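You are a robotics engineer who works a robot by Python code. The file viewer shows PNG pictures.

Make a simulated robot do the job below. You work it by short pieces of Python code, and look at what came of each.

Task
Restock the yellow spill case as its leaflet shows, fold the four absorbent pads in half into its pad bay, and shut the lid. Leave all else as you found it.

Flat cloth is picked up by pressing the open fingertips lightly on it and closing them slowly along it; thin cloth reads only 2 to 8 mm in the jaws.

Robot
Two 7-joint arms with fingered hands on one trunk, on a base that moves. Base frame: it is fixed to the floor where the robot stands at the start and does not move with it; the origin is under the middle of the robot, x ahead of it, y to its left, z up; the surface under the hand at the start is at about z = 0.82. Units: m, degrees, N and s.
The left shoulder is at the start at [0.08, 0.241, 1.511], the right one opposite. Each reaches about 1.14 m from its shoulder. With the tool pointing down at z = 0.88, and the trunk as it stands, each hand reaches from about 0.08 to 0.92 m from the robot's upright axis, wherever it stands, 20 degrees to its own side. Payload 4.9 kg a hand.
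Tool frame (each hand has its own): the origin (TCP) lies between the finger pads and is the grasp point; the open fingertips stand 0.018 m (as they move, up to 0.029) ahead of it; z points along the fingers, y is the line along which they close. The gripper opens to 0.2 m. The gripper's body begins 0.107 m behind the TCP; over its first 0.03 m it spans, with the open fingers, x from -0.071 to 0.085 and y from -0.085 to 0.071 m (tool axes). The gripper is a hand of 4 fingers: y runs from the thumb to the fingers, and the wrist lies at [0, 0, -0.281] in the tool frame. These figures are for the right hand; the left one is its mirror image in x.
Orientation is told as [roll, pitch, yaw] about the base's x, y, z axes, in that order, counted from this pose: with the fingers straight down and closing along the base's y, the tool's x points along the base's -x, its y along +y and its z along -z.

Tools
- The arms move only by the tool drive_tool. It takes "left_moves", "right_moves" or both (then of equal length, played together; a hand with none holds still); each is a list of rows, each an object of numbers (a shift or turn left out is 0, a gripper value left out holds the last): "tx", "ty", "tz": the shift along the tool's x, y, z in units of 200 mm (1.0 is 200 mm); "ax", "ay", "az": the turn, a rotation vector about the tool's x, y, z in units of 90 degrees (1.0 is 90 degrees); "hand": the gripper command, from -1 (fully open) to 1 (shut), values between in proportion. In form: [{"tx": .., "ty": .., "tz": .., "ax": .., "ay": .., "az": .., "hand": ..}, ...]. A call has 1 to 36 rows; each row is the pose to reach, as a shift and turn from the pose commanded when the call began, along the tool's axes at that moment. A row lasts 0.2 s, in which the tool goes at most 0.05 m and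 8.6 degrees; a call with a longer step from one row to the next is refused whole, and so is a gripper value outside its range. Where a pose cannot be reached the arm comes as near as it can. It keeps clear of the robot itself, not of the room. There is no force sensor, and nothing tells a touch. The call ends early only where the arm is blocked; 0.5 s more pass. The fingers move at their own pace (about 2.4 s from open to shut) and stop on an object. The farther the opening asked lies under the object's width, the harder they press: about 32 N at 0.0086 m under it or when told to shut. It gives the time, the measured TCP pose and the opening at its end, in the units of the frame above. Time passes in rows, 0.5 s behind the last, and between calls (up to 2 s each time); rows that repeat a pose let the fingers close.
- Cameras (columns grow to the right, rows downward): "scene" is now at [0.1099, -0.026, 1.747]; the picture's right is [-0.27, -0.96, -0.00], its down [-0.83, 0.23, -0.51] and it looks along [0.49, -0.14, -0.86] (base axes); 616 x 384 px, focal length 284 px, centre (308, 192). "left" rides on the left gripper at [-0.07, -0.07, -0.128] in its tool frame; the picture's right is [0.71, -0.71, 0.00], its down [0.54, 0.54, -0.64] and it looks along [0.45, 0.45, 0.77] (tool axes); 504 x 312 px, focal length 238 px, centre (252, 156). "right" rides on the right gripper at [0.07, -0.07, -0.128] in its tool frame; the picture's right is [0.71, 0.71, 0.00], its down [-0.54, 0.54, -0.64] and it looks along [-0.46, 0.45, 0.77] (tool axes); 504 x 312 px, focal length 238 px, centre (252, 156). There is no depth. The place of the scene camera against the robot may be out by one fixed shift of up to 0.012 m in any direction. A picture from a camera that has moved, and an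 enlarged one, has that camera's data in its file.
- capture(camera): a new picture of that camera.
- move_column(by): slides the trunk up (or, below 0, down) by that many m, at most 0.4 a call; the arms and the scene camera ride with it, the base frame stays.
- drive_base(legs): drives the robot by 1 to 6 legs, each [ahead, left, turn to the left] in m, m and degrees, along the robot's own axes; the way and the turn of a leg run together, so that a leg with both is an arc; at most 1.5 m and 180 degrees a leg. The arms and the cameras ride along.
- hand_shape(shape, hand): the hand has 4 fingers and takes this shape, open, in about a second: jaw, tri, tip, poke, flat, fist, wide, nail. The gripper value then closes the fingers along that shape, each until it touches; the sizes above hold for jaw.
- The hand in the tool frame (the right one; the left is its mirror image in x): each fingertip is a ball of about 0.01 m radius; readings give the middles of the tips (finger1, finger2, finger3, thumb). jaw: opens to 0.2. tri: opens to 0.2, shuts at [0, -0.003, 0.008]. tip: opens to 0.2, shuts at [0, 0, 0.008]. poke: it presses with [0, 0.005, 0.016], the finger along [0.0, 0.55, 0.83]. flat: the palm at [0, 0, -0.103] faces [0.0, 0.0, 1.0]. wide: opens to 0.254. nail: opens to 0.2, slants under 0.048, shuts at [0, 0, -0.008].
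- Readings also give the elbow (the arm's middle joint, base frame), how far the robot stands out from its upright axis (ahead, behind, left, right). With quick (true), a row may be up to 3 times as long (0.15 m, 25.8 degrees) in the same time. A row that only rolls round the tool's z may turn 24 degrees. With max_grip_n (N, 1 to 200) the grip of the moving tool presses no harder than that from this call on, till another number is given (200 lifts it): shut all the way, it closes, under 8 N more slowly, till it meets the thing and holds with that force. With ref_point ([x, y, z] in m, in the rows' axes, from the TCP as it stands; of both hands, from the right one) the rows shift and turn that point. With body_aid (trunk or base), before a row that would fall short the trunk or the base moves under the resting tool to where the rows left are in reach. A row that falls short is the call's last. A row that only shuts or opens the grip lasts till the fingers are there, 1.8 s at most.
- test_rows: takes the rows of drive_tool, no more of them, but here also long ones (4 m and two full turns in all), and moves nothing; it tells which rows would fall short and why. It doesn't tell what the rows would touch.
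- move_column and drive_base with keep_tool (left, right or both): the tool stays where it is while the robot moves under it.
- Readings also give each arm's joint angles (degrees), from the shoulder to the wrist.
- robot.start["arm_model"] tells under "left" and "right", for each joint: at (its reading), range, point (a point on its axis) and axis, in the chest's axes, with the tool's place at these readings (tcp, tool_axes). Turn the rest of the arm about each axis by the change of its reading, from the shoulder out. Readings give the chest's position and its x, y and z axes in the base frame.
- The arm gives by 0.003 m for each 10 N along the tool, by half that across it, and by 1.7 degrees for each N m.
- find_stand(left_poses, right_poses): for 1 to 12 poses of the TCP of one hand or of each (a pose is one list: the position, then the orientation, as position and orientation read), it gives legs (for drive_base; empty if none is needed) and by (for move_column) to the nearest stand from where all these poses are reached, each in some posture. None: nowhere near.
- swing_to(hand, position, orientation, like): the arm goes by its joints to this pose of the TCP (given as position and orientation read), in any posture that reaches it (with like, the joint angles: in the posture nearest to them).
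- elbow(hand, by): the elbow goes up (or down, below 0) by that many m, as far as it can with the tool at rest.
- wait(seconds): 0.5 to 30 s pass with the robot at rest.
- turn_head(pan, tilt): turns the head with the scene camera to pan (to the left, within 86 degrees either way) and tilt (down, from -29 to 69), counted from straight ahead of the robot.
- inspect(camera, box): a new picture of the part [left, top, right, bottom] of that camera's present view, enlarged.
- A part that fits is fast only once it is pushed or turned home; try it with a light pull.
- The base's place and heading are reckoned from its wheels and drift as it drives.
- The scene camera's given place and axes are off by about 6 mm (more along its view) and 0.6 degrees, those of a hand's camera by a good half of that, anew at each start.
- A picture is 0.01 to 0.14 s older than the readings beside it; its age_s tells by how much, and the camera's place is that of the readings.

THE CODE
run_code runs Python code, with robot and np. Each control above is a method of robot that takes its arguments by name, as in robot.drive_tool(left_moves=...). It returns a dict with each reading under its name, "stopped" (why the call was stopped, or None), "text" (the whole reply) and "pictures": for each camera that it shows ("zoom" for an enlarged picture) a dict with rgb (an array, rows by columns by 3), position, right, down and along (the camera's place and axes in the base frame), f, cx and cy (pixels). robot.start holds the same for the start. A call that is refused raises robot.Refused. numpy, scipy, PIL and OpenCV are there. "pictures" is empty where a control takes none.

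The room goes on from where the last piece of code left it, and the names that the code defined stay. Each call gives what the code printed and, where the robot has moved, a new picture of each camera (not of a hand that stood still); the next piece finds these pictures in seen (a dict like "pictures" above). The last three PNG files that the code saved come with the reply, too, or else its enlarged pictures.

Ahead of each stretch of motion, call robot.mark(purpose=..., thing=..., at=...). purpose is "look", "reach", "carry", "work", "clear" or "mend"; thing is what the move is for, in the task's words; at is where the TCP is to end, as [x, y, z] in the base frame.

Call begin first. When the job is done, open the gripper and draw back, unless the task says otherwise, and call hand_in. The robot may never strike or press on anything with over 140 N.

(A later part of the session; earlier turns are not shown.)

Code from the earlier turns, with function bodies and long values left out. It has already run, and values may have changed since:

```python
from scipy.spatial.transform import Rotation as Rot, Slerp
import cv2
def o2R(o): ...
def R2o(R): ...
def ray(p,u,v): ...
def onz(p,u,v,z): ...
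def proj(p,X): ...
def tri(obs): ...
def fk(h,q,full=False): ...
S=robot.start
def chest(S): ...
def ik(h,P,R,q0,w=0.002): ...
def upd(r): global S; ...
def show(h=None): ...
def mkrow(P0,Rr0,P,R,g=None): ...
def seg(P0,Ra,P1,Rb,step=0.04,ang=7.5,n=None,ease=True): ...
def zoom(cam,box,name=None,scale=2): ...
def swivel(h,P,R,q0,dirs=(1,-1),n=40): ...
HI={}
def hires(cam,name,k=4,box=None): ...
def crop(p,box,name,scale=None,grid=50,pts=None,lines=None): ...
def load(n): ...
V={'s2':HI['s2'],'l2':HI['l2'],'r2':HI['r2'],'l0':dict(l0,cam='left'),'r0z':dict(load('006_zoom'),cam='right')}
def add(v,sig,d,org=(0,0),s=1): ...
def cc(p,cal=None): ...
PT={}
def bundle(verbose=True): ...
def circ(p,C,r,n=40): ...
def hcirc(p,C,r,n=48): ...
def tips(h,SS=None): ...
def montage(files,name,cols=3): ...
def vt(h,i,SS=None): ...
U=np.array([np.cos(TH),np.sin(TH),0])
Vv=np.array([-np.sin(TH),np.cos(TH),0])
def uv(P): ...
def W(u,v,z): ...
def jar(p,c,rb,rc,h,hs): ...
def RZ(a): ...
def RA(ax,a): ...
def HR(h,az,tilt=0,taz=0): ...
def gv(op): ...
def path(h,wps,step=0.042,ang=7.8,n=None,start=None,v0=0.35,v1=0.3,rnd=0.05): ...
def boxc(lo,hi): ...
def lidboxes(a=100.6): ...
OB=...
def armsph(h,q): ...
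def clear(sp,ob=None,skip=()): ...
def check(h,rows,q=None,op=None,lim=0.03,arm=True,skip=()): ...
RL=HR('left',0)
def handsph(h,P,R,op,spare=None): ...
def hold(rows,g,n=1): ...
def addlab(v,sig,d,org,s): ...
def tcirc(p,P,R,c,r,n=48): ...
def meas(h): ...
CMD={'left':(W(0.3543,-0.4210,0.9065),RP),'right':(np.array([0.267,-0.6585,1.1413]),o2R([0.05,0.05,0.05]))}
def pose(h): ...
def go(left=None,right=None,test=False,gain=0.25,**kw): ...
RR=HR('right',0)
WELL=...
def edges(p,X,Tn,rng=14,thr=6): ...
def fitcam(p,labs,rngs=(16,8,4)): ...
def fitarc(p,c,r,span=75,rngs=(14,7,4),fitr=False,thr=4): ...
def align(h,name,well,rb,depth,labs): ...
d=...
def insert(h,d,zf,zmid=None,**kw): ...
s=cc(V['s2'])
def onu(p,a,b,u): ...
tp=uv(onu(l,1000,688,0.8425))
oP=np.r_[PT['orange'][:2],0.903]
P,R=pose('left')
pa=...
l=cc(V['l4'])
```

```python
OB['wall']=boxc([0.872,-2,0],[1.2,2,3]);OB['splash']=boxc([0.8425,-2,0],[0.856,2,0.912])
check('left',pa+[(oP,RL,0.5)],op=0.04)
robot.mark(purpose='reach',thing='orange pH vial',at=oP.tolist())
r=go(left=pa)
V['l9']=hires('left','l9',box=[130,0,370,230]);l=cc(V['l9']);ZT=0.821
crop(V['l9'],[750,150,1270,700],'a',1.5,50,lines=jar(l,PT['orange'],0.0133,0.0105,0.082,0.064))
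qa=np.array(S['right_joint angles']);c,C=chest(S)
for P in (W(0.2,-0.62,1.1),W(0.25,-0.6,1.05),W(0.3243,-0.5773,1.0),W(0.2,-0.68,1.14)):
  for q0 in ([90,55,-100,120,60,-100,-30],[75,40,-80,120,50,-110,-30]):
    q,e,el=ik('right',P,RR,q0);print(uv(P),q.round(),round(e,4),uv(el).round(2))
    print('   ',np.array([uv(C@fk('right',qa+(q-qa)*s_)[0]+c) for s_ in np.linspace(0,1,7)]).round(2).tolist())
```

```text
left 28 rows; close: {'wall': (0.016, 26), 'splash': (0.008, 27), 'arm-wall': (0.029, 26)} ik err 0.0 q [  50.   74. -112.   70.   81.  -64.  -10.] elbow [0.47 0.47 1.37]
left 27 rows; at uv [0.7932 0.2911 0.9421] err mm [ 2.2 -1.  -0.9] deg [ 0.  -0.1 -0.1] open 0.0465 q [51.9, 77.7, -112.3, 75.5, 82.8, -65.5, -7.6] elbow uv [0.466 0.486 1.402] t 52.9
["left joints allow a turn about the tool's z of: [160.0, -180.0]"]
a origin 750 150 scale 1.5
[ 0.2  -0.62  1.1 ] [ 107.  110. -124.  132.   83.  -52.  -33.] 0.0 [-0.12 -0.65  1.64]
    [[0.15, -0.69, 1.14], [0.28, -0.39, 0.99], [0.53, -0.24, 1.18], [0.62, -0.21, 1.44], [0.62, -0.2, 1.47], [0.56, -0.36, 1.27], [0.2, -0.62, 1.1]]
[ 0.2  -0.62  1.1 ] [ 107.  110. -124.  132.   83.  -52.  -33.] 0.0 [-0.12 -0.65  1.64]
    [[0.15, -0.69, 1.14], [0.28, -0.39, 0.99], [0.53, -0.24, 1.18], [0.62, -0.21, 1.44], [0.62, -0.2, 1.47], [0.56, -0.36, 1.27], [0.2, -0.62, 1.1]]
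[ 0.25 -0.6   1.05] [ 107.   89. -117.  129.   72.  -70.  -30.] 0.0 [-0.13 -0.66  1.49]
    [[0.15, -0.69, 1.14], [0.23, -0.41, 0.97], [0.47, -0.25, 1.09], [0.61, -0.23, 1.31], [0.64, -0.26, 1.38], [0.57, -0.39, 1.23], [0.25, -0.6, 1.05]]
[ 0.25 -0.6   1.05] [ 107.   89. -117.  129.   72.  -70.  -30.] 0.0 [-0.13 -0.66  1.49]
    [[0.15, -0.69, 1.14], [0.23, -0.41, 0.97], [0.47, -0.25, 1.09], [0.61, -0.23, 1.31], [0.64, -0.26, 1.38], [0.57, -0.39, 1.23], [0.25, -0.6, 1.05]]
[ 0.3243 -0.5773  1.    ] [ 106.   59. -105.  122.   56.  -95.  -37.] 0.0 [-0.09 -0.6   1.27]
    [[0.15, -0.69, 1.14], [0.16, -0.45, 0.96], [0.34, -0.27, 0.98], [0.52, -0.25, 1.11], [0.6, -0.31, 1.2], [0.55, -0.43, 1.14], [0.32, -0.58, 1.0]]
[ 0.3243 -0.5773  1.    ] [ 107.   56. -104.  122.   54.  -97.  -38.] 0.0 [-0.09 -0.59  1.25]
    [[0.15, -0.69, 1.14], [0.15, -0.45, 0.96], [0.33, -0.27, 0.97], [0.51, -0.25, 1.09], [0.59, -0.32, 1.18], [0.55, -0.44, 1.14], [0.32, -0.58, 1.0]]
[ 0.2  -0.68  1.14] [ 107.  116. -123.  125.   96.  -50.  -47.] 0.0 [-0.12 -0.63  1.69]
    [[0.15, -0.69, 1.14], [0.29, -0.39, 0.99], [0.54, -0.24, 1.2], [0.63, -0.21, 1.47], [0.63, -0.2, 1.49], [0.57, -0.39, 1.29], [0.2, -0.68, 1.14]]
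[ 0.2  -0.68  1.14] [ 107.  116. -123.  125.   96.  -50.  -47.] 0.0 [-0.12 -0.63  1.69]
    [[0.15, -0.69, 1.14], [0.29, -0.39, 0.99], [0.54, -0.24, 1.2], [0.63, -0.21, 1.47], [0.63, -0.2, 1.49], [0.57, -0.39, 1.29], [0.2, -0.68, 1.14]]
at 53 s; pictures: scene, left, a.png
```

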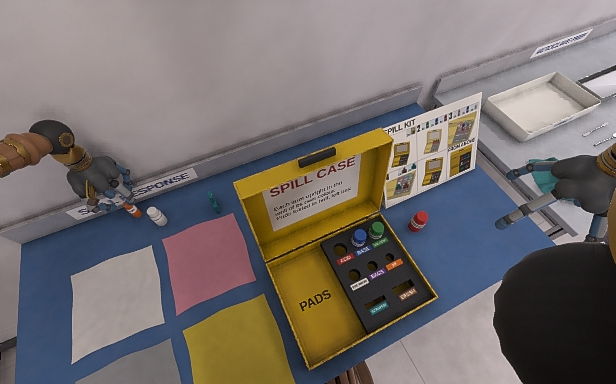

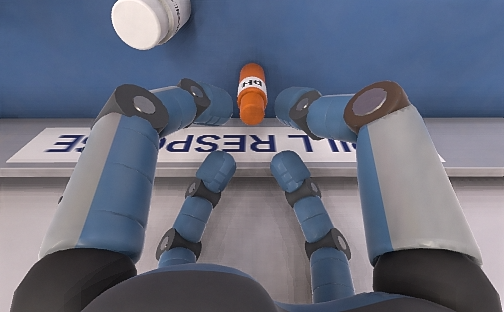

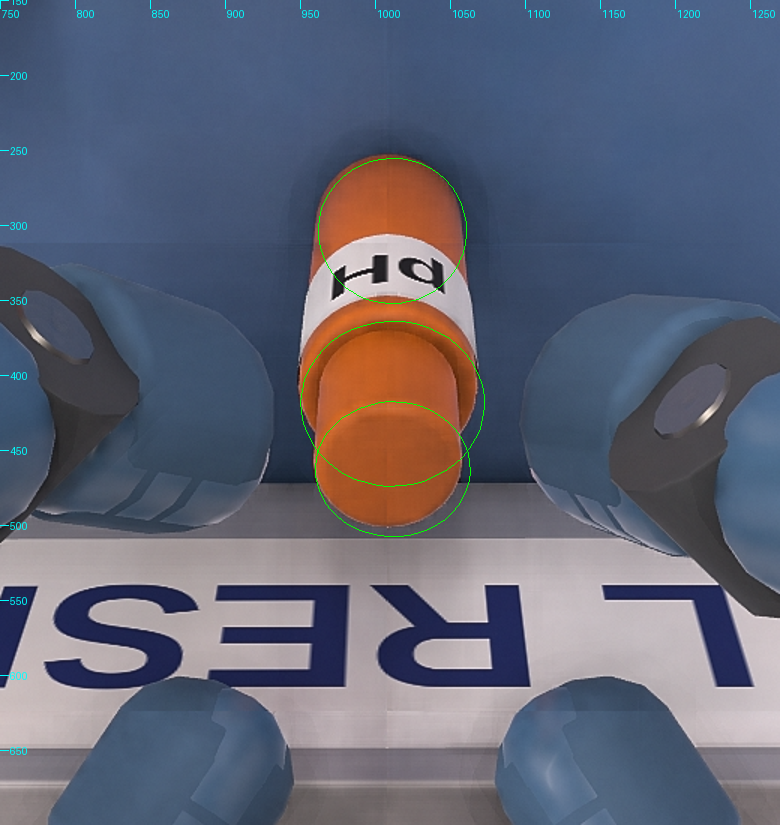

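```python
l=cc(V['l9']);b,_,E=fitarc(l,np.r_[PT['orange'][:2],0.8215],0.0131);tp=onz(l,1009,457,0.903)
Pm=meas('left')[0];print(uv(b),uv(tp),'cmd',uv(pose('left')[0]))
oP=np.r_[(b[:2]+tp[:2])/2,0.9025]-0.0006*U
rP=np.r_[PT['red'][:2],0.903]
pr=path('right',[(rP+[0,0,0.12]-0.03*U,HR('right',5),gv(0.066)),(rP+[0,0,0.045],RR,gv(0.064))],step=0.035)
check('right',pr,op=0.1)
pl=hold(path('left',[(oP,RL)],step=0.02),1.0,7)
pl+=path('left',[(oP+[0,0,0.05],RL,1.0),(W(0.72,0.27,1.02),RL,1.0)],start=(oP,RL));pl=[(a,b,c if i<4 else 1.0) for i,(a,b,c) in enumerate(pl)]
print(len(pr),len(pl),[round(x[2],2) for x in pl])
robot.mark(purpose='reach',thing='red acid jar and orange pH vial',at=rP.tolist())
pl=pl[:11]
r=go(left=pl,right=pr,max_grip_n=15);print(S['left_fingertips'])
V['r10']=hires('right','r10',box=[130,0,370,230]);rr=cc(V['r10'])
crop(V['r10'],[750,150,1270,700],'a',1.5,50,lines=jar(rr,PT['red'],0.0216,0.0188,0.083,0.062))
```

```text
[0.7901 0.2914 0.8215] [0.7893 0.2915 0.903 ] cmd [0.7916 0.2919 0.9428]
right 11 rows; close: {'leaf': (0.027, 10)} ik err 0.0 q [ -68.  -41.   78.  117.   41. -103.  -50.] elbow [-0.08 -0.51  1.17]
11 18 [0.54, 0.54, 0.54, 0.54, 1.0, 1.0, 1.0, 1.0, 1.0, 1.0, 1.0, 1.0, 1.0, 1.0, 1.0, 1.0, 1.0, 1.0]
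left 11 rows; at uv [0.7906 0.2901 0.9046] err mm [ 1.6 -1.4  2.1] deg [ 0.  -0.1  0. ] open 0.013 q [50.7, 74.8, -113.6, 72.0, 81.5, -63.1, -8.7] elbow uv [0.469 0.474 1.377] t 56.2
right 11 rows; at uv [ 0.3262 -0.5772  0.9469] err mm [ 0.6 -0.1 -1.1] deg [-0.1 -0.2 -0.2] open 0.0646 q [-68.1, -44.5, 75.6, 117.9, 43.4, -100.0, -46.9] elbow uv [-0.089 -0.534  1.183] t 56.2
["left joints allow a turn about the tool's z of: [160.0, -200.0]", "right joints allow a turn about the tool's z of: [240.0, -140.0]"]
[[-0.0174, 0.0008, 0.0082], [-0.0009, 0.0176, 0.0085], [0.0163, -0.0002, 0.0077], [0.0002, -0.0152, 0.0083]]
a origin 750 150 scale 1.5
at 56 s; pictures: scene, right, left, a.png
```

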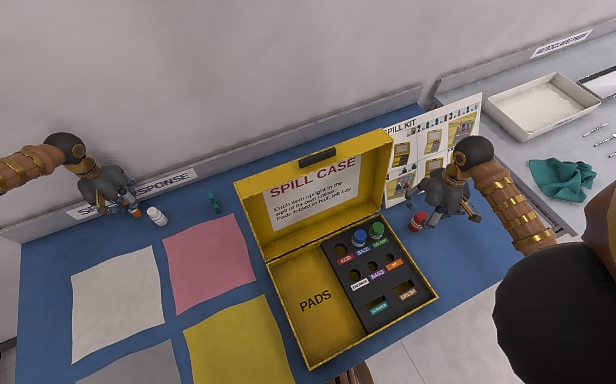

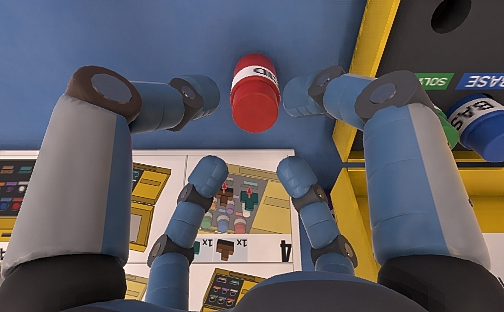

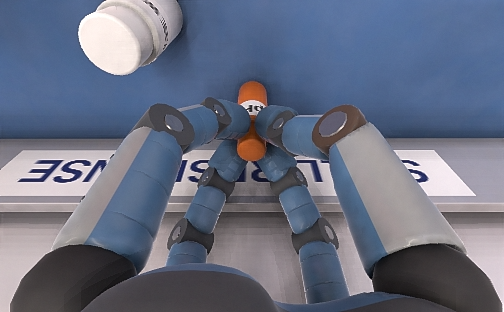

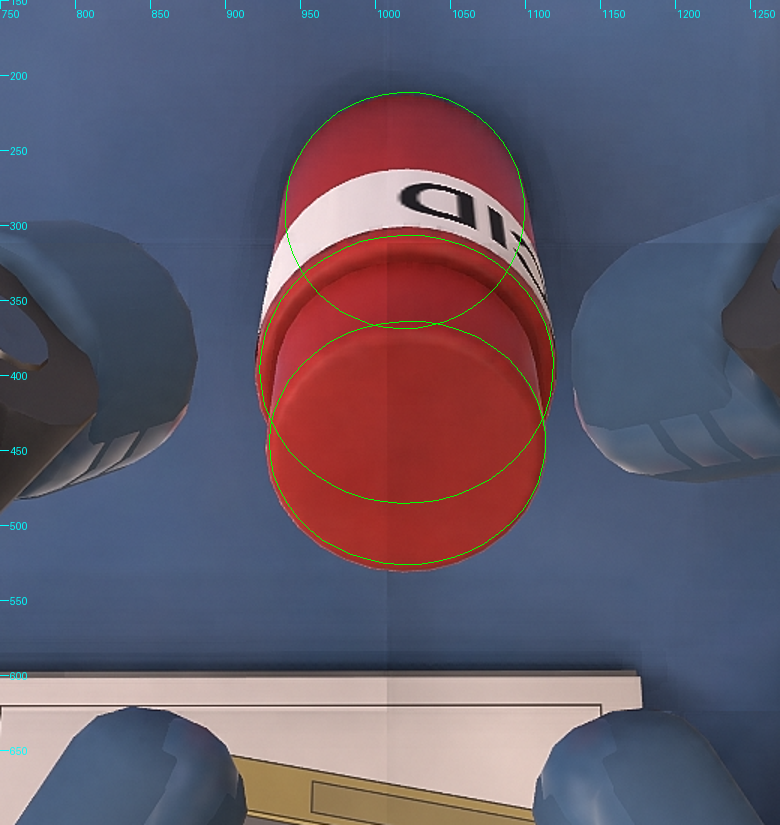

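```python
MOUNT={}
for h in('left','right'):
    ps=[];rs=[]
    for k,p in list(HI.items())+[('x',dict(robot.start['pictures'][h],cam=h,S=robot.start))]:
        if p['cam']==h:
            P=np.array(p['S'][h+'_position']);R=o2R(p['S'][h+'_orientation']);ps.append(R.T@(p['position']-P));rs.append(R.T@np.array([p['right'],p['down'],p['along']]).T)
    MOUNT[h]=(np.array([0.07 if h=='right' else -0.07,-0.07,-0.1284]),Rot.from_matrix(np.array(rs)).mean().as_matrix());print(h,len(ps),np.mean(ps,0),MOUNT[h][1].T.round(3).tolist())
def rel(p,PR=None):
    h=p['cam'];P,R=PR or pose(h);M=R@MOUNT[h][1]
    return cc(dict(p,position=P+R@MOUNT[h][0],right=M[:,0],down=M[:,1],along=M[:,2]))
rr=rel(V['r10']);b,_,E=fitarc(rr,np.r_[PT['red'][:2],0.8215],0.0216,rngs=(20,8,4));tp=onz(rr,1020,450,0.904)
print(uv(b),uv(tp),'cmd',uv(pose('right')[0]))
rP=np.r_[(b[:2]+tp[:2])/2,0.9035]
robot.mark(purpose='reach',thing='red acid jar',at=rP.tolist())
r=go(right=hold(path('right',[(rP,RR)],step=0.025),1.0),max_grip_n=15);print(S['right_fingertips'])
if 0.028<S['right_opening']<0.04:
    w=WELL['acid']
    p2=path('right',[(rP+[0,0,0.06],),(W(0.31,-0.53,1.012),),(W(0.33,-0.33,1.012),),(np.r_[w[:2],0.995],),(np.r_[w[:2],0.953],)],rnd=0.03)
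    check('right',p2,op=0.033);go(right=p2,test=True)
    robot.mark(purpose='carry',thing='red acid jar',at=[float(w[0]),float(w[1]),0.906])
    r=go(right=p2)
    d=align('right','r11','acid',0.0216,0.082,['solv','base','acid'])
```

```text
left 9 [-0.0703 -0.07   -0.1283] [[0.708, -0.707, -0.0], [0.541, 0.542, -0.643], [0.454, 0.455, 0.766]]
right 4 [ 0.0702 -0.0703 -0.1294] [[0.705, 0.709, 0.001], [-0.543, 0.541, -0.643], [-0.456, 0.453, 0.766]]
[ 0.3255 -0.5752  0.8215] [ 0.3254 -0.5756  0.904 ] cmd [ 0.3257 -0.5771  0.9477]
right 5 rows; at uv [ 0.3259 -0.5769  0.9034] err mm [ 0.5 -1.5 -0.1] deg [-0.1 -0.2 -0.2] open 0.0308 q [-66.8, -43.3, 71.7, 114.0, 40.6, -95.4, -48.3] elbow uv [-0.089 -0.522  1.177] t 59.4
["right joints allow a turn about the tool's z of: [260.0, -140.0]"]
[[0.0249, -0.0006, 0.008], [0.0007, 0.0264, 0.008], [-0.0268, 0.0005, 0.0081], [-0.0002, -0.0236, 0.0081]]
right 12 rows; close: {} ik err 0.0 q [ -83.  -35.   58.  133.   31. -109.  -13.] elbow [ 0.   -0.49  1.13]
12 rows: every row is in reach
right fingertips at the last pose, as now bent (base frame): [[0.38, -0.213, 0.944], [0.416, -0.205, 0.945], [0.422, -0.243, 0.945], [0.386, -0.247, 0.945]]
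right 12 rows; at uv [ 0.3557 -0.2914  0.9533] err mm [0.9 0.2 0.3] deg [-0.1 -0.2 -0.2] open 0.0306 q [-92.4, -45.0, 58.3, 133.3, 37.6, -102.3, -1.5] elbow uv [ 0.034 -0.554  1.18 ] t 63.0
["right joints allow a turn about the tool's z of: [200.0, -180.0]"]
camera fix mm [-0.1  0.2  0.2] deg [-0.05  0.43 -0.03] edges 96 / 96 median res 0.92
bottom uv [ 0.3575 -0.2916  0.8711] well uv [ 0.3548 -0.2916  0.8564] move mm [-2.7  0.   0. ]
a origin 685 76 scale 1.5
at 63 s; pictures: scene, right, a.png
```

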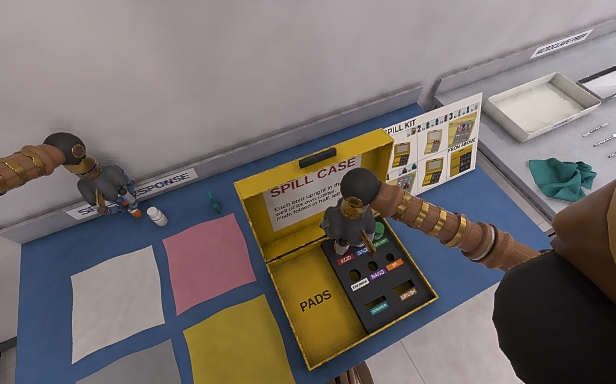

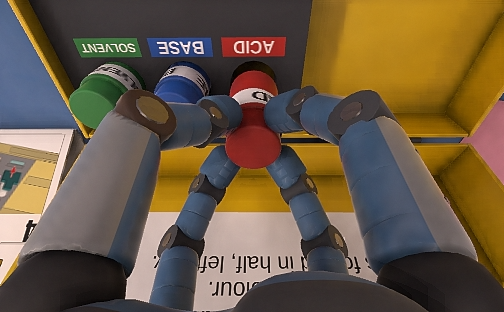

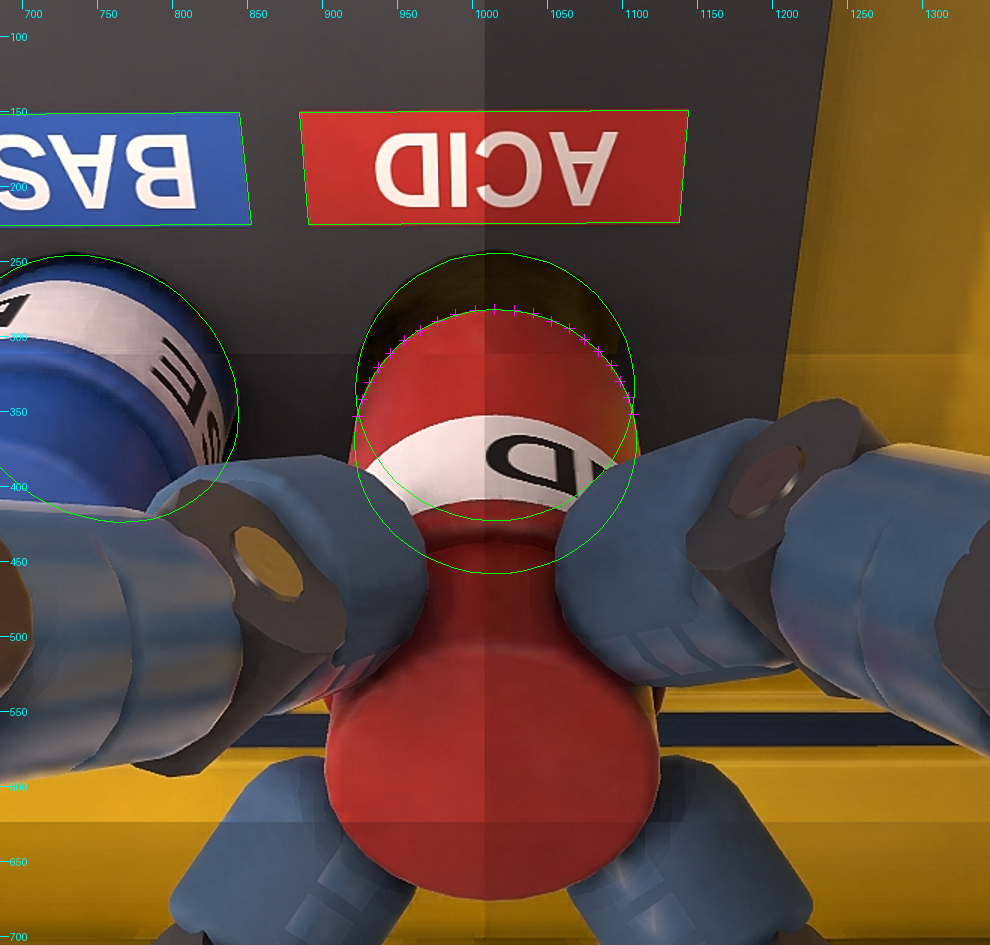

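```python
ok=insert('right',d-0.0003*U,0.907);print(ok)
if ok:
    robot.mark(purpose='clear',thing='red acid jar',at=(pose('right')[0]+[0,0,0.08]).tolist())
    r=go(right=[(*pose('right'),gv(0.052))],gain=0)
# leaflet geometry
s=cc(V['s2']);r0c=cc(V['r0z']);r2c=cc(V['r2'])
print('leaf TL',[uv(x) if i==0 else x for i,x in enumerate(tri([(r0c,135/2.5,451/2.5),(r2c,805,1199)]))])
def onv(p,a,b,v):
    o,d=ray(p,a,b);return o+d*(v-o@Vv)/(d@Vv)
print('leaf TL',uv(onv(r0c,135/2.5,451/2.5,-0.525)),'stand foot',uv(onz(r0c,252/2.5,274/2.5,0.821)),'leaf TR',uv(onv(s,1927,367,-0.948)))
l=cc(V['l2']);print('stand',[uv(onz(l,*x,0.825)) for x in((1042,1071),(1066,1148),(960,1077))])
crop(V['l2'],[720,800,1120,1160],'a',3,50)
P,R=pose('right');Rp=HR('right',160,28,180)
pt=path('right',[(P+[0,0,0.07],),(W(0.27,-0.35,1.05),),(W(0.33,-0.5,1.26),HR('right',60,10,0)),(W(0.62,-0.52,1.26),HR('right',120,0,0)),(W(0.62,-0.47,1.02),Rp),(W(0.5226,-0.454,0.903),Rp)])
r=go(right=pt,test=True)
```

```text
right 6 rows; at uv [ 0.3515 -0.2924  0.9081] err mm [-0.6 -0.9  1.1] deg [-0.1 -0.2 -0.1] open 0.0312 q [-91.0, -45.2, 53.2, 128.7, 34.4, -96.1, -2.5] elbow uv [ 0.027 -0.553  1.175] t 64.7
["right joints allow a turn about the tool's z of: [220.0, -180.0]"]
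shift of the held thing in the picture px [ 0.1  -0.55] z short mm 1.1 [[0.0248, -0.0001, 0.0069], [0.0007, 0.0264, 0.008], [-0.0257, 0.0007, 0.0082], [0.0005, -0.0228, 0.0081]]
True
right 1 rows; at uv [ 0.3526 -0.2923  0.9053] err mm [ 0.6 -0.8 -1.7] deg [-0.1 -0.2 -0.1] open 0.0524 q [-91.0, -45.2, 53.1, 128.6, 34.4, -96.0, -2.5] elbow uv [ 0.023 -0.553  1.18 ] t 65.8
["right joints allow a turn about the tool's z of: [220.0, -180.0]"]
leaf TL [array([ 0.5799, -0.5237,  1.0843]), [0.0006, 0.0006]]
leaf TL [ 0.5926 -0.525   1.0727] stand foot [ 0.6199 -0.5241  0.821 ] leaf TR [ 0.5808 -0.948   1.0851]
stand [array([ 0.62  , -0.5226,  0.825 ]), array([ 0.6185, -0.7032,  0.825 ]), array([ 0.5422, -0.5215,  0.825 ])]
a origin 720 800 scale 3
31 rows: right hand would fall short: row 5, 6, 7, 8, 9, 10, 11, 12, 13, 17, 18, 19, 20, 21, 22, 23, 24, 25, 26, 27, 28, 29, 30, 31 (row 5: joint 4 at its end (1 is at the shoulder); short by 0.015 m and 1.0 degrees; another posture of the arm reaches the last pose; with body_aid the robot looks for a place from which the rows are in reach)
right fingertips at the last pose, as now bent (base frame): [[0.607, -0.389, 0.889], [0.563, -0.38, 0.911], [0.57, -0.33, 0.903], [0.615, -0.34, 0.88]]
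at 66 s; pictures: scene, right, a.png
```

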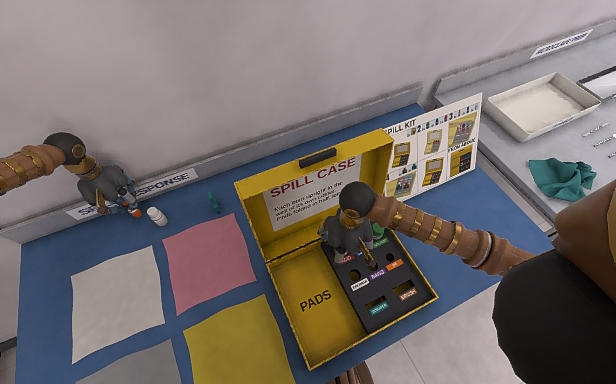

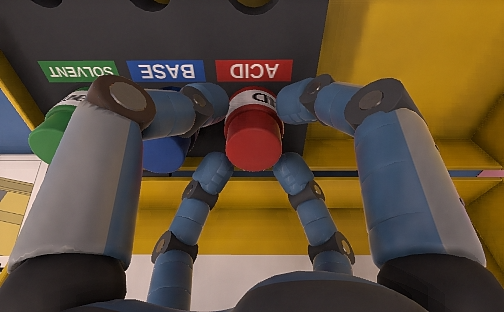

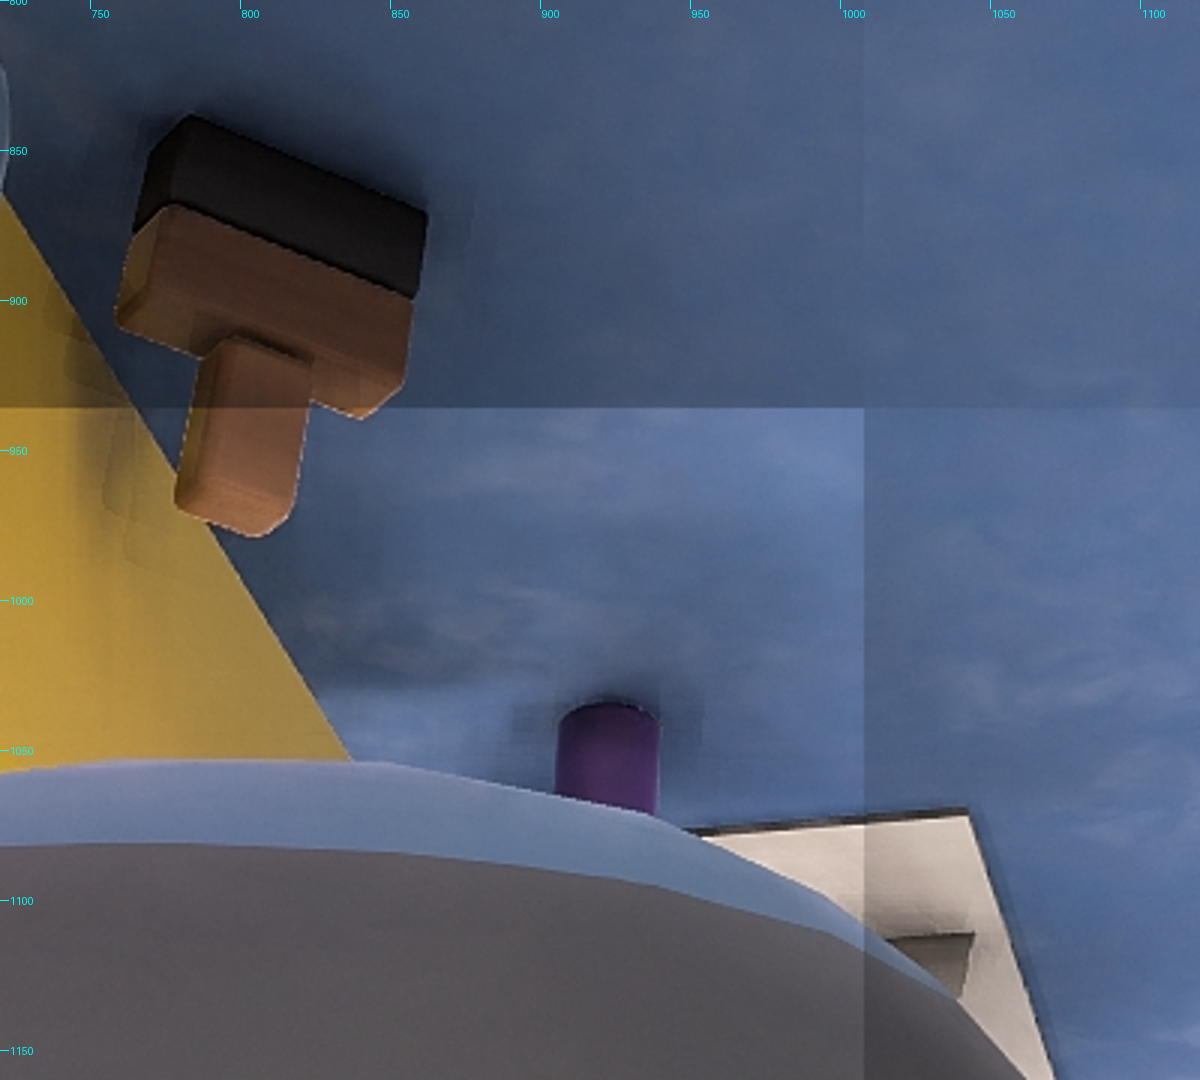

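```python
def thumbpt(v,u_,v_,x):
    p=rel(V[v],(np.zeros(3),np.eye(3)));o,d=ray(p,u_,v_);return (o+d*(x-o[0])/d[0]).round(4)
for v,op,k,j in(('l3',0.06,(1530,380),(1237,404)),('l9',0.0465,(1480,412),(1210,413)),('l5',0.034,(1422,440),(1168,455)),('l5',0.013,(1320,500),(1112,492))):
    print(op,thumbpt(v,*k,-0.0115),thumbpt(v,*j,-0.0105))
Rl=Rot.from_rotvec([0,np.arctan2(0.153,0.258),0]).as_matrix()
OB['leaf']=(np.array([0.505,-0.736,0.955]),np.array([0.003,0.212,0.151]),Rl);OB['leafbase']=boxc([0.43,-0.948,0.82],[0.62,-0.523,0.826]);OB['strut']=boxc([0.5,-0.9,0.82],[0.61,-0.57,1.0])
l=cc(V['l2']);r2c=cc(V['r2'])
print('purple',uv(tri([(l,923,1043),(r2c,985,794)])[0]),uv(onz(l,923,1034,0.821))-[0,0.0155,0])
# brush: fit block corners
A=uv(onz(l,783.5,838,0.821));B=uv(onz(l,862.5,871,0.821));Cc=uv(onz(l,769.5,852,0.821));print(A,B,Cc,np.linalg.norm(A-B),np.linalg.norm(A-Cc),np.degrees(np.arctan2(*(B-A)[[1,0]])))
ax=(B-A)/np.linalg.norm(B-A);nb=np.array([ax[1],-ax[0],0]);BR=(A+B)/2+nb*0.0098;print('brush centre',BR)
def vh(p,X,a,b):
    o,d=ray(p,a,b);t=((X-o)[:2]@d[:2])/(d[:2]@d[:2]);return (o+d*t)[2]
print('heights',vh(l,W(*A),778,868),vh(l,W(*Cc),758,906),vh(l,W(*(BR+nb*0.008+ax*0.011)),806,979))
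```

```text
0.06 [-0.0115 -0.0779 -0.0498] [-0.0105 -0.0518 -0.0172]
0.0465 [-0.0115 -0.0731 -0.0495] [-0.0105 -0.048  -0.0145]
0.034 [-0.0115 -0.0677 -0.0479] [-0.0105 -0.0405 -0.0164]
0.013 [-0.0115 -0.0566 -0.0463] [-0.0105 -0.0306 -0.0146]
purple [ 0.5214 -0.4557  0.8218] [ 0.525  -0.4568  0.821 ]
[ 0.494  -0.1471  0.821 ] [ 0.5379 -0.1942  0.821 ] [ 0.4791 -0.1609  0.821 ] 0.06437301721068553 0.02034696238362672 -47.086152654124085
brush centre [ 0.5088 -0.1773  0.821 ]
heights 0.8456598297455048 0.8646533912734892 0.9040890433676838
at 66 s; pictures: none, as the robot has not moved
```

```python
def handsph(h,P,R,op,spare=None):
    sx=1 if h=='right' else -1;pts=[];rt=op/2+0.0085
    kn=np.interp(rt,[0.01,0.0165,0.0257,0.032,0.038,0.07,0.11],[0.052,0.057,0.0677,0.073,0.078,0.09,0.092]);dj=np.interp(rt,[0.01,0.0165,0.0257,0.032,0.038,0.11],[0.025,0.0306,0.0405,0.047,0.052,0.108])
    for i,d in enumerate(([1,0],[0,1],[-1,0],[0,-1])):
        pl=[(0.045,-0.15,0.024),(0.055,-0.105,0.014),(kn,-0.048,0.0135),(dj,-0.0155,0.0125),(rt,0.007,0.011)]
        if spare is not None and i in(0,2): pl=spare
        for a,b in zip(pl[:-1],pl[1:]):
            for t in np.linspace(0,1,5): x=np.array(a)*(1-t)+np.array(b)*t;pts.append([d[0]*x[0],d[1]*x[0],x[1],x[2]])
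    for z in np.linspace(-0.15,-0.28,5):pts.append([0,0,z,0.045])
    pts+= [[0,0,-0.281,0.056],[0.073*sx,-0.073,-0.135,0.02],[0.055*sx,-0.055,-0.15,0.012]]
    A=np.array(pts);return np.c_[P+A[:,:3]@R.T,A[:,3]]
PU=W(0.5235,-0.456,0.896);BRp=W(0.5088,-0.1773,0.892)
def best(h,C,op,tilts,azs,a=100.6):
    ob=dict(OB,**lidboxes(a));ob={k:ob[k] for k in('lid_top','lid_R','lid_L','lid_B','leaf','strut')}
    for tl in tilts:
        res=[]
        for taz in range(150,241,10):
            for az in azs:
                R=HR(h,az,tl,taz);cl=clear(handsph(h,C-R[:,2]*0.008,R,op),ob);res.append((round(min(cl.values()),4),taz,az,min(cl,key=cl.get)))
        print('lid',a,'tilt',tl,sorted(res,reverse=True)[:3])
best('right',PU,0.042,(15,20,25,30,35),range(135,226,10))
for a in(90,80):best('right',PU,0.042,(0,10,20),range(135,226,10),a)
for a in(100.6,90,80,70):best('left',BRp,0.04,(0,10,20,30) if a<100 else (30,40,50),(178,),a)
```

```text
lid 100.6 tilt 15 [(-0.0014, 160, 165, 'lid_R'), (-0.0023, 170, 165, 'lid_R'), (-0.0028, 150, 165, 'leaf')]
lid 100.6 tilt 20 [(0.0009, 160, 165, 'leaf'), (0.0003, 170, 165, 'lid_top'), (0.0, 180, 175, 'lid_top')]
lid 100.6 tilt 25 [(0.0056, 180, 175, 'lid_top'), (0.0051, 190, 175, 'lid_top'), (0.0038, 200, 175, 'lid_top')]
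lid 100.6 tilt 30 [(0.0105, 190, 175, 'lid_top'), (0.0097, 180, 175, 'leaf'), (0.0069, 170, 165, 'lid_R')]
lid 100.6 tilt 35 [(0.0149, 190, 175, 'lid_R'), (0.0102, 200, 175, 'lid_R'), (0.0089, 180, 175, 'leaf')]
lid 90 tilt 0 [(-0.0036, 240, 175, 'lid_top'), (-0.0036, 230, 175, 'lid_top'), (-0.0036, 220, 175, 'lid_top')]
lid 90 tilt 10 [(0.0068, 180, 175, 'lid_top'), (0.0068, 170, 175, 'lid_top'), (0.0065, 190, 175, 'lid_top')]
lid 90 tilt 20 [(0.0173, 190, 175, 'leaf'), (0.0155, 200, 175, 'lid_R'), (0.0133, 180, 175, 'leaf')]
lid 80 tilt 0 [(0.0091, 240, 175, 'lid_top'), (0.0091, 230, 175, 'lid_top'), (0.0091, 220, 175, 'lid_top')]
lid 80 tilt 10 [(0.019, 200, 175, 'lid_top'), (0.0178, 210, 175, 'lid_top'), (0.0165, 190, 175, 'leaf')]
lid 80 tilt 20 [(0.0255, 210, 175, 'leaf'), (0.023, 220, 175, 'lid_top'), (0.0221, 180, 165, 'leaf')]
lid 100.6 tilt 30 [(-0.0076, 180, 178, 'lid_top'), (-0.0079, 190, 178, 'lid_top'), (-0.0085, 170, 178, 'lid_top')]
lid 100.6 tilt 40 [(0.0051, 190, 178, 'lid_top'), (0.005, 180, 178, 'lid_top'), (0.0033, 170, 178, 'lid_top')]
lid 100.6 tilt 50 [(0.0093, 190, 178, 'lid_top'), (0.0091, 180, 178, 'lid_top'), (0.0083, 170, 178, 'lid_top')]
lid 90 tilt 0 [(-0.0161, 240, 178, 'lid_top'), (-0.0161, 230, 178, 'lid_top'), (-0.0161, 220, 178, 'lid_top')]
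lid 90 tilt 10 [(-0.0134, 180, 178, 'lid_top'), (-0.0135, 190, 178, 'lid_top'), (-0.0137, 170, 178, 'lid_top')]
lid 90 tilt 20 [(-0.0016, 190, 178, 'lid_top'), (-0.0017, 180, 178, 'lid_top'), (-0.0023, 200, 178, 'lid_top')]
lid 90 tilt 30 [(0.0114, 190, 178, 'lid_top'), (0.0109, 180, 178, 'lid_top'), (0.0093, 200, 178, 'lid_top')]
lid 80 tilt 0 [(-0.0116, 240, 178, 'lid_top'), (-0.0116, 230, 178, 'lid_top'), (-0.0116, 220, 178, 'lid_top')]
lid 80 tilt 10 [(0.0003, 190, 178, 'lid_top'), (0.0001, 200, 178, 'lid_top'), (0.0001, 180, 178, 'lid_top')]
lid 80 tilt 20 [(0.0133, 190, 178, 'lid_top'), (0.0127, 180, 178, 'lid_top'), (0.012, 200, 178, 'lid_top')]
lid 80 tilt 30 [(0.0164, 190, 178, 'lid_top'), (0.0163, 180, 178, 'lid_top'), (0.0154, 200, 178, 'lid_top')]
lid 70 tilt 0 [(-0.0012, 240, 178, 'lid_top'), (-0.0012, 230, 178, 'lid_top'), (-0.0012, 220, 178, 'lid_top')]
lid 70 tilt 10 [(0.0118, 200, 178, 'lid_top'), (0.0118, 190, 178, 'lid_top'), (0.0114, 180, 178, 'lid_top')]
lid 70 tilt 20 [(0.0155, 190, 178, 'lid_B'), (0.0151, 200, 178, 'lid_top'), (0.015, 180, 178, 'lid_B')]
lid 70 tilt 30 [(0.0176, 180, 178, 'lid_B'), (0.0175, 190, 178, 'lid_B'), (0.0165, 170, 178, 'lid_B')]
at 66 s; pictures: none, as the robot has not moved
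```

```python
def column(by):
    z0=S['chest position'][2];r=upd(robot.move_column(by=by))
    for h in CMD:
        CMD[h]=(CMD[h][0]+[0,0,by],CMD[h][1]);print(h,'after column: meas-cmd mm',(uv(meas(h)[0]-CMD[h][0])*1000).round(1))
    print(S['chest position'],z0)
w=WELL['pH']
robot.mark(purpose='carry',thing='orange pH vial',at=[float(w[0]),float(w[1]),0.906])
column(0.12)
pl=path('left',[(W(0.55,0.20,1.03),),(W(0.30,0.06,1.03),),(W(0.245,-0.15,1.02),),(W(0.25,-0.38,1.01),),(np.r_[w[:2],0.99],),(np.r_[w[:2],0.953],)],rnd=0.05)
pr=path('right',[(W(0.31,-0.45,1.07),),(W(0.26,-0.62,1.16),),(W(0.24,-0.72,1.29),HR('right',20,15,-70))],rnd=0.05)
check('left',pl,op=0.016);check('right',pr,op=0.05)
def pair(pl,pr,ol=0.04,orr=0.04):
    n=max(len(pl),len(pr));ql=S['left_joint angles'];qr=S['right_joint angles'];m=(9,0)
    for i in range(n):
        a=pl[min(i,len(pl)-1)];b=pr[min(i,len(pr)-1)];ql=ik('left',a[0],a[1],ql)[0];qr=ik('right',b[0],b[1],qr)[0]
        A=np.r_[handsph('left',a[0],a[1],ol),armsph('left',ql)];B=np.r_[handsph('right',b[0],b[1],orr),armsph('right',qr)]
        m=min(m,(round(float((np.linalg.norm(A[:,None,:3]-B[None,:,:3],axis=2)-A[:,None,3]-B[None,:,3]).min()),3),i))
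    print('arms apart',m)
pair(pl,pr);r=go(left=pl,right=pr,test=True)
```

```text
left after column: meas-cmd mm [ 2.3 -0.2 -1.8]
right after column: meas-cmd mm [ 1.3 -1.4 -1.8]
[0.006, 0.0013, 1.6305] 1.5103
left 27 rows; close: {} ik err 0.0 q [-33.  46. -77.  63.  45. -81.  59.] elbow [ 0.34 -0.02  1.33]
right 15 rows; close: {} ik err 0.0 q [ -62.  -66.   93.  129.   59. -101.  -71.] elbow [-0.18 -0.59  1.45]
arms apart (0.166, 25)
27 rows: every row is in reach
left fingertips at the last pose, as now bent (base frame): [[0.321, -0.384, 0.945], [0.346, -0.381, 0.945], [0.341, -0.357, 0.945], [0.319, -0.362, 0.945]]
right fingertips at the last pose, as now bent (base frame): [[0.327, -0.663, 1.275], [0.37, -0.637, 1.275], [0.395, -0.68, 1.288], [0.351, -0.705, 1.288]]
at 68 s; pictures: scene, right, left
```

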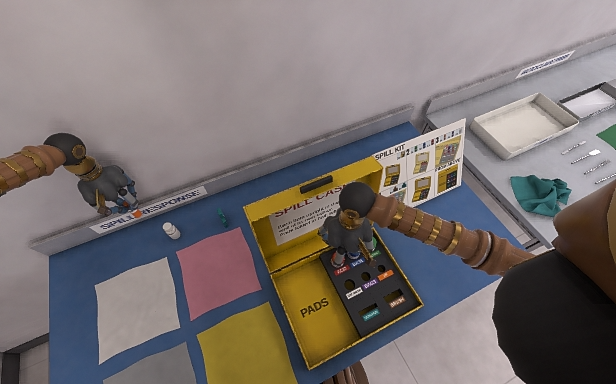

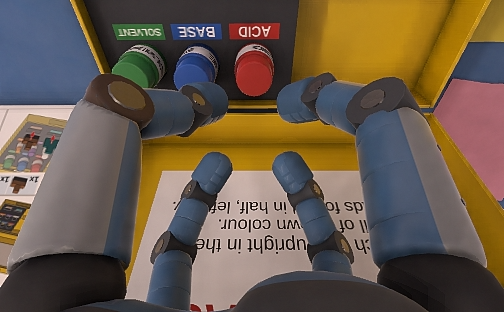

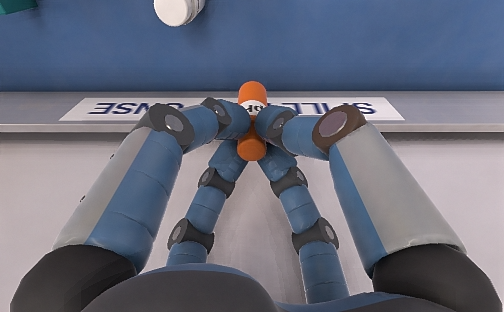

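```python
r=go(left=pl,right=pr)
d=align('left','l12','pH',0.0131,0.0823,['pH','bags'])
```

```text
left 27 rows; at uv [ 0.2658 -0.421   0.9524] err mm [ 1.   1.2 -0.6] deg [ 0.  -0.1  0. ] open 0.0133 q [-31.5, 43.6, -73.9, 66.3, 41.6, -83.2, 58.7] elbow uv [ 0.328 -0.015  1.315] t 74.5
right 27 rows; at uv [ 0.2407 -0.722   1.2893] err mm [ 0.7 -2.  -0.7] deg [-0.   0.3 -0.2] open 0.052 q [-62.0, -62.0, 95.6, 130.1, 56.4, -105.3, -72.3] elbow uv [-0.17  -0.59   1.428] t 74.5
["left joints allow a turn about the tool's z of: [240.0, -130.0]", "right joints allow a turn about the tool's z of: [250.0, -100.0]"]
camera fix mm [-0.1 -2.1  0.3] deg [-0.01  0.01  0.01] edges 64 / 64 median res 0.77
bottom uv [ 0.2652 -0.4221  0.8705] well uv [ 0.2648 -0.4222  0.8564] move mm [-0.4 -0.1  0. ]
a origin 681 77 scale 1.5
at 75 s; pictures: scene, right, left, a.png
```

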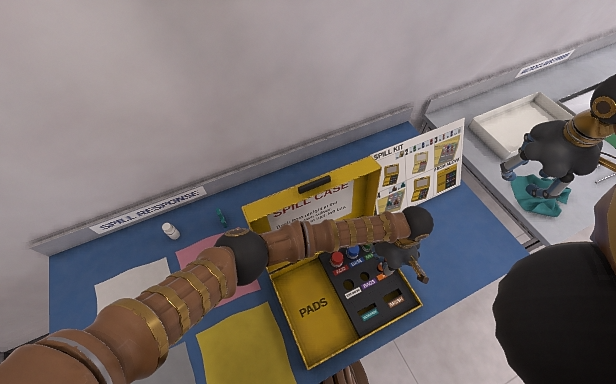

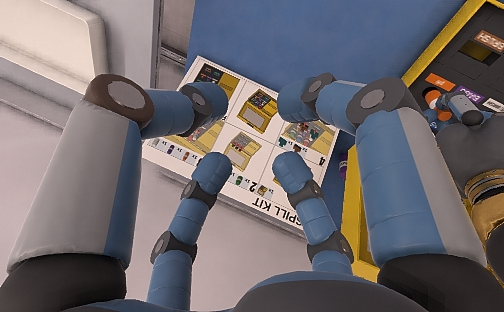

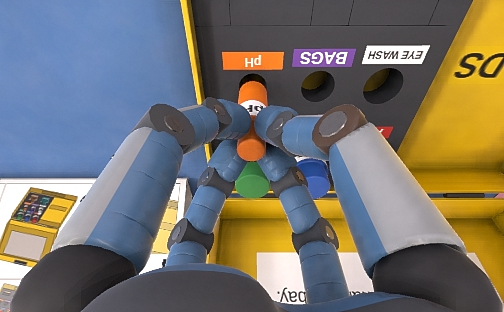

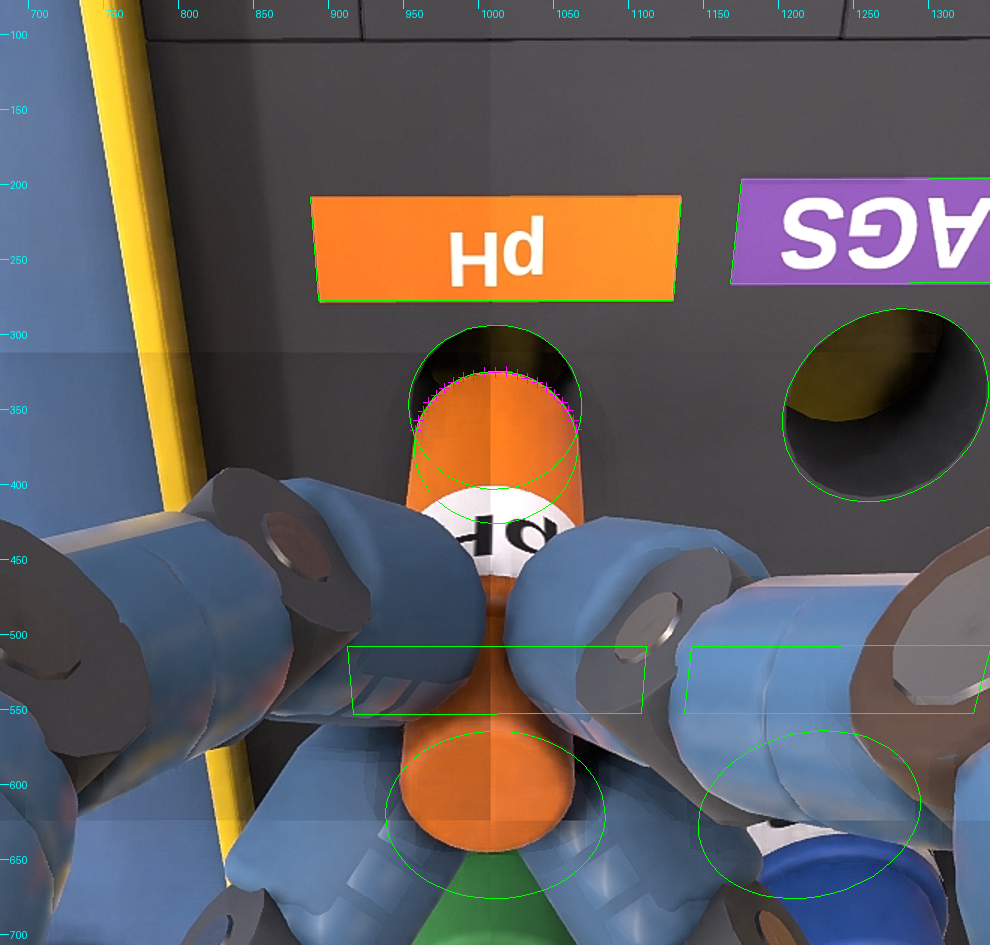

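```python
ok=insert('left',d,0.907);print(ok)
if ok:
    robot.mark(purpose='clear',thing='orange pH vial',at=(pose('left')[0]+[0,0,0.08]).tolist())
    r=go(left=[(*pose('left'),gv(0.036))],gain=0)
    wP=np.r_[PT['white'][:2],0.9025];P,R=pose('left')
    pa=path('left',[(P+[0,0,0.06],),(W(0.25,-0.33,1.0),),(W(0.25,-0.10,1.01),),(W(0.32,0.07,1.02),RL,gv(0.056)),(wP+[0,0,0.10]-0.05*U,),(wP+[0,0,0.042],)],rnd=0.045)
    check('left',pa,op=0.05)
    robot.mark(purpose='reach',thing='white eye-wash bottle',at=wP.tolist())
    r=go(left=pa)
    V['l13']=hires('left','l13',box=[130,0,370,230]);l=rel(V['l13']);b,rb,E=fitarc(l,np.r_[PT['white'][:2],0.8215],0.0183,rngs=(20,8,4),fitr=True);print(uv(b),rb,uv(pose('left')[0]))
    crop(V['l13'],[750,150,1270,700],'a',1.5,50,pts=E[::3],lines=jar(l,b,rb,0.015,0.082,0.062))
```

```text
left 6 rows; at uv [ 0.2624 -0.4233  0.905 ] err mm [-2.3 -1.2 -2. ] deg [ 0.3 -0.2 -0.2] open 0.0134 q [-34.9, 43.2, -74.3, 58.4, 42.2, -77.1, 57.0] elbow uv [ 0.313 -0.026  1.311] t 76.2
["left joints allow a turn about the tool's z of: [240.0, -130.0]"]
shift of the held thing in the picture px [-1.68  5.99] z short mm -2.0 [[-0.0162, 0.0012, 0.0074], [0.0007, 0.0204, 0.0092], [0.0163, -0.0004, 0.0082], [-0.0004, -0.0125, 0.006]]
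False
at 76 s; pictures: scene, left
```

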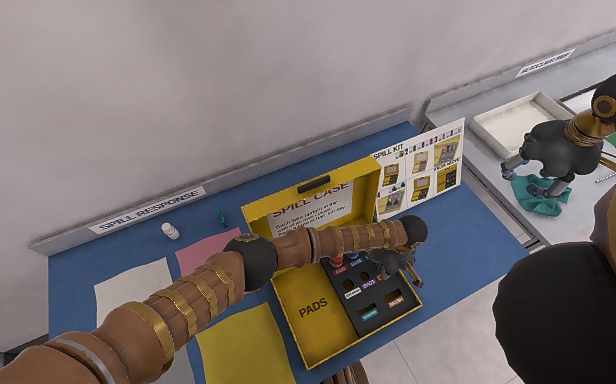

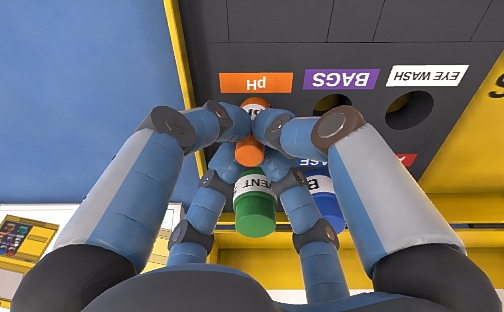

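```python
robot.mark(purpose='clear',thing='orange pH vial',at=(pose('left')[0]+[0,0,0.08]).tolist())
r=go(left=[(*pose('left'),gv(0.038))],gain=0.2)
z=zoom('left',[160,50,340,180],'b',1.5)
wP=np.r_[PT['white'][:2],0.9025];P,R=pose('left')
pa=path('left',[(P+[0,0,0.06],),(W(0.25,-0.33,1.0),),(W(0.25,-0.10,1.01),),(W(0.32,0.07,1.02),RL,gv(0.056)),(wP+[0,0,0.10]-0.05*U,),(wP+[0,0,0.042],)],rnd=0.045)
check('left',pa,op=0.05)
robot.mark(purpose='reach',thing='white eye-wash bottle',at=wP.tolist())
r=go(left=pa)
V['l13']=hires('left','l13',box=[130,0,370,230]);l=rel(V['l13']);b,rb,E=fitarc(l,np.r_[PT['white'][:2],0.8215],0.0183,rngs=(20,8,4),fitr=True);print(uv(b),rb,uv(pose('left')[0]))
crop(V['l13'],[750,150,1270,700],'a',1.5,50,pts=E[::3],lines=jar(l,b,rb,0.015,0.082,0.062))
z=zoom('scene',[310,230,420,320],'c',1.5)
```

```text
left 1 rows; at uv [ 0.2638 -0.4222  0.9077] err mm [-0.9 -0.2  0.7] deg [-0.   0.1  0. ] open 0.0385 q [-34.7, 43.2, -74.3, 58.5, 42.3, -77.0, 56.9] elbow uv [ 0.313 -0.025  1.311] t 77.4
["left joints allow a turn about the tool's z of: [240.0, -130.0]"]
left 26 rows; close: {} ik err 0.0 q [  48.   68. -118.   75.   73.  -59.    2.] elbow [0.46 0.45 1.45]
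left 26 rows; at uv [0.7286 0.2196 0.9442] err mm [ 2.9  1.  -0.3] deg [0.  0.2 0. ] open 0.057 q [47.8, 69.4, -119.4, 76.2, 74.1, -57.9, 3.2] elbow uv [0.468 0.45  1.458] t 83.0
["left joints allow a turn about the tool's z of: [170.0, -200.0]"]
[0.724  0.2191 0.8215] 0.018014531168451323 [0.7264 0.2188 0.9444]
a origin 750 150 scale 1.5
at 83 s; pictures: scene, left, b.png, a.png, c.png
```

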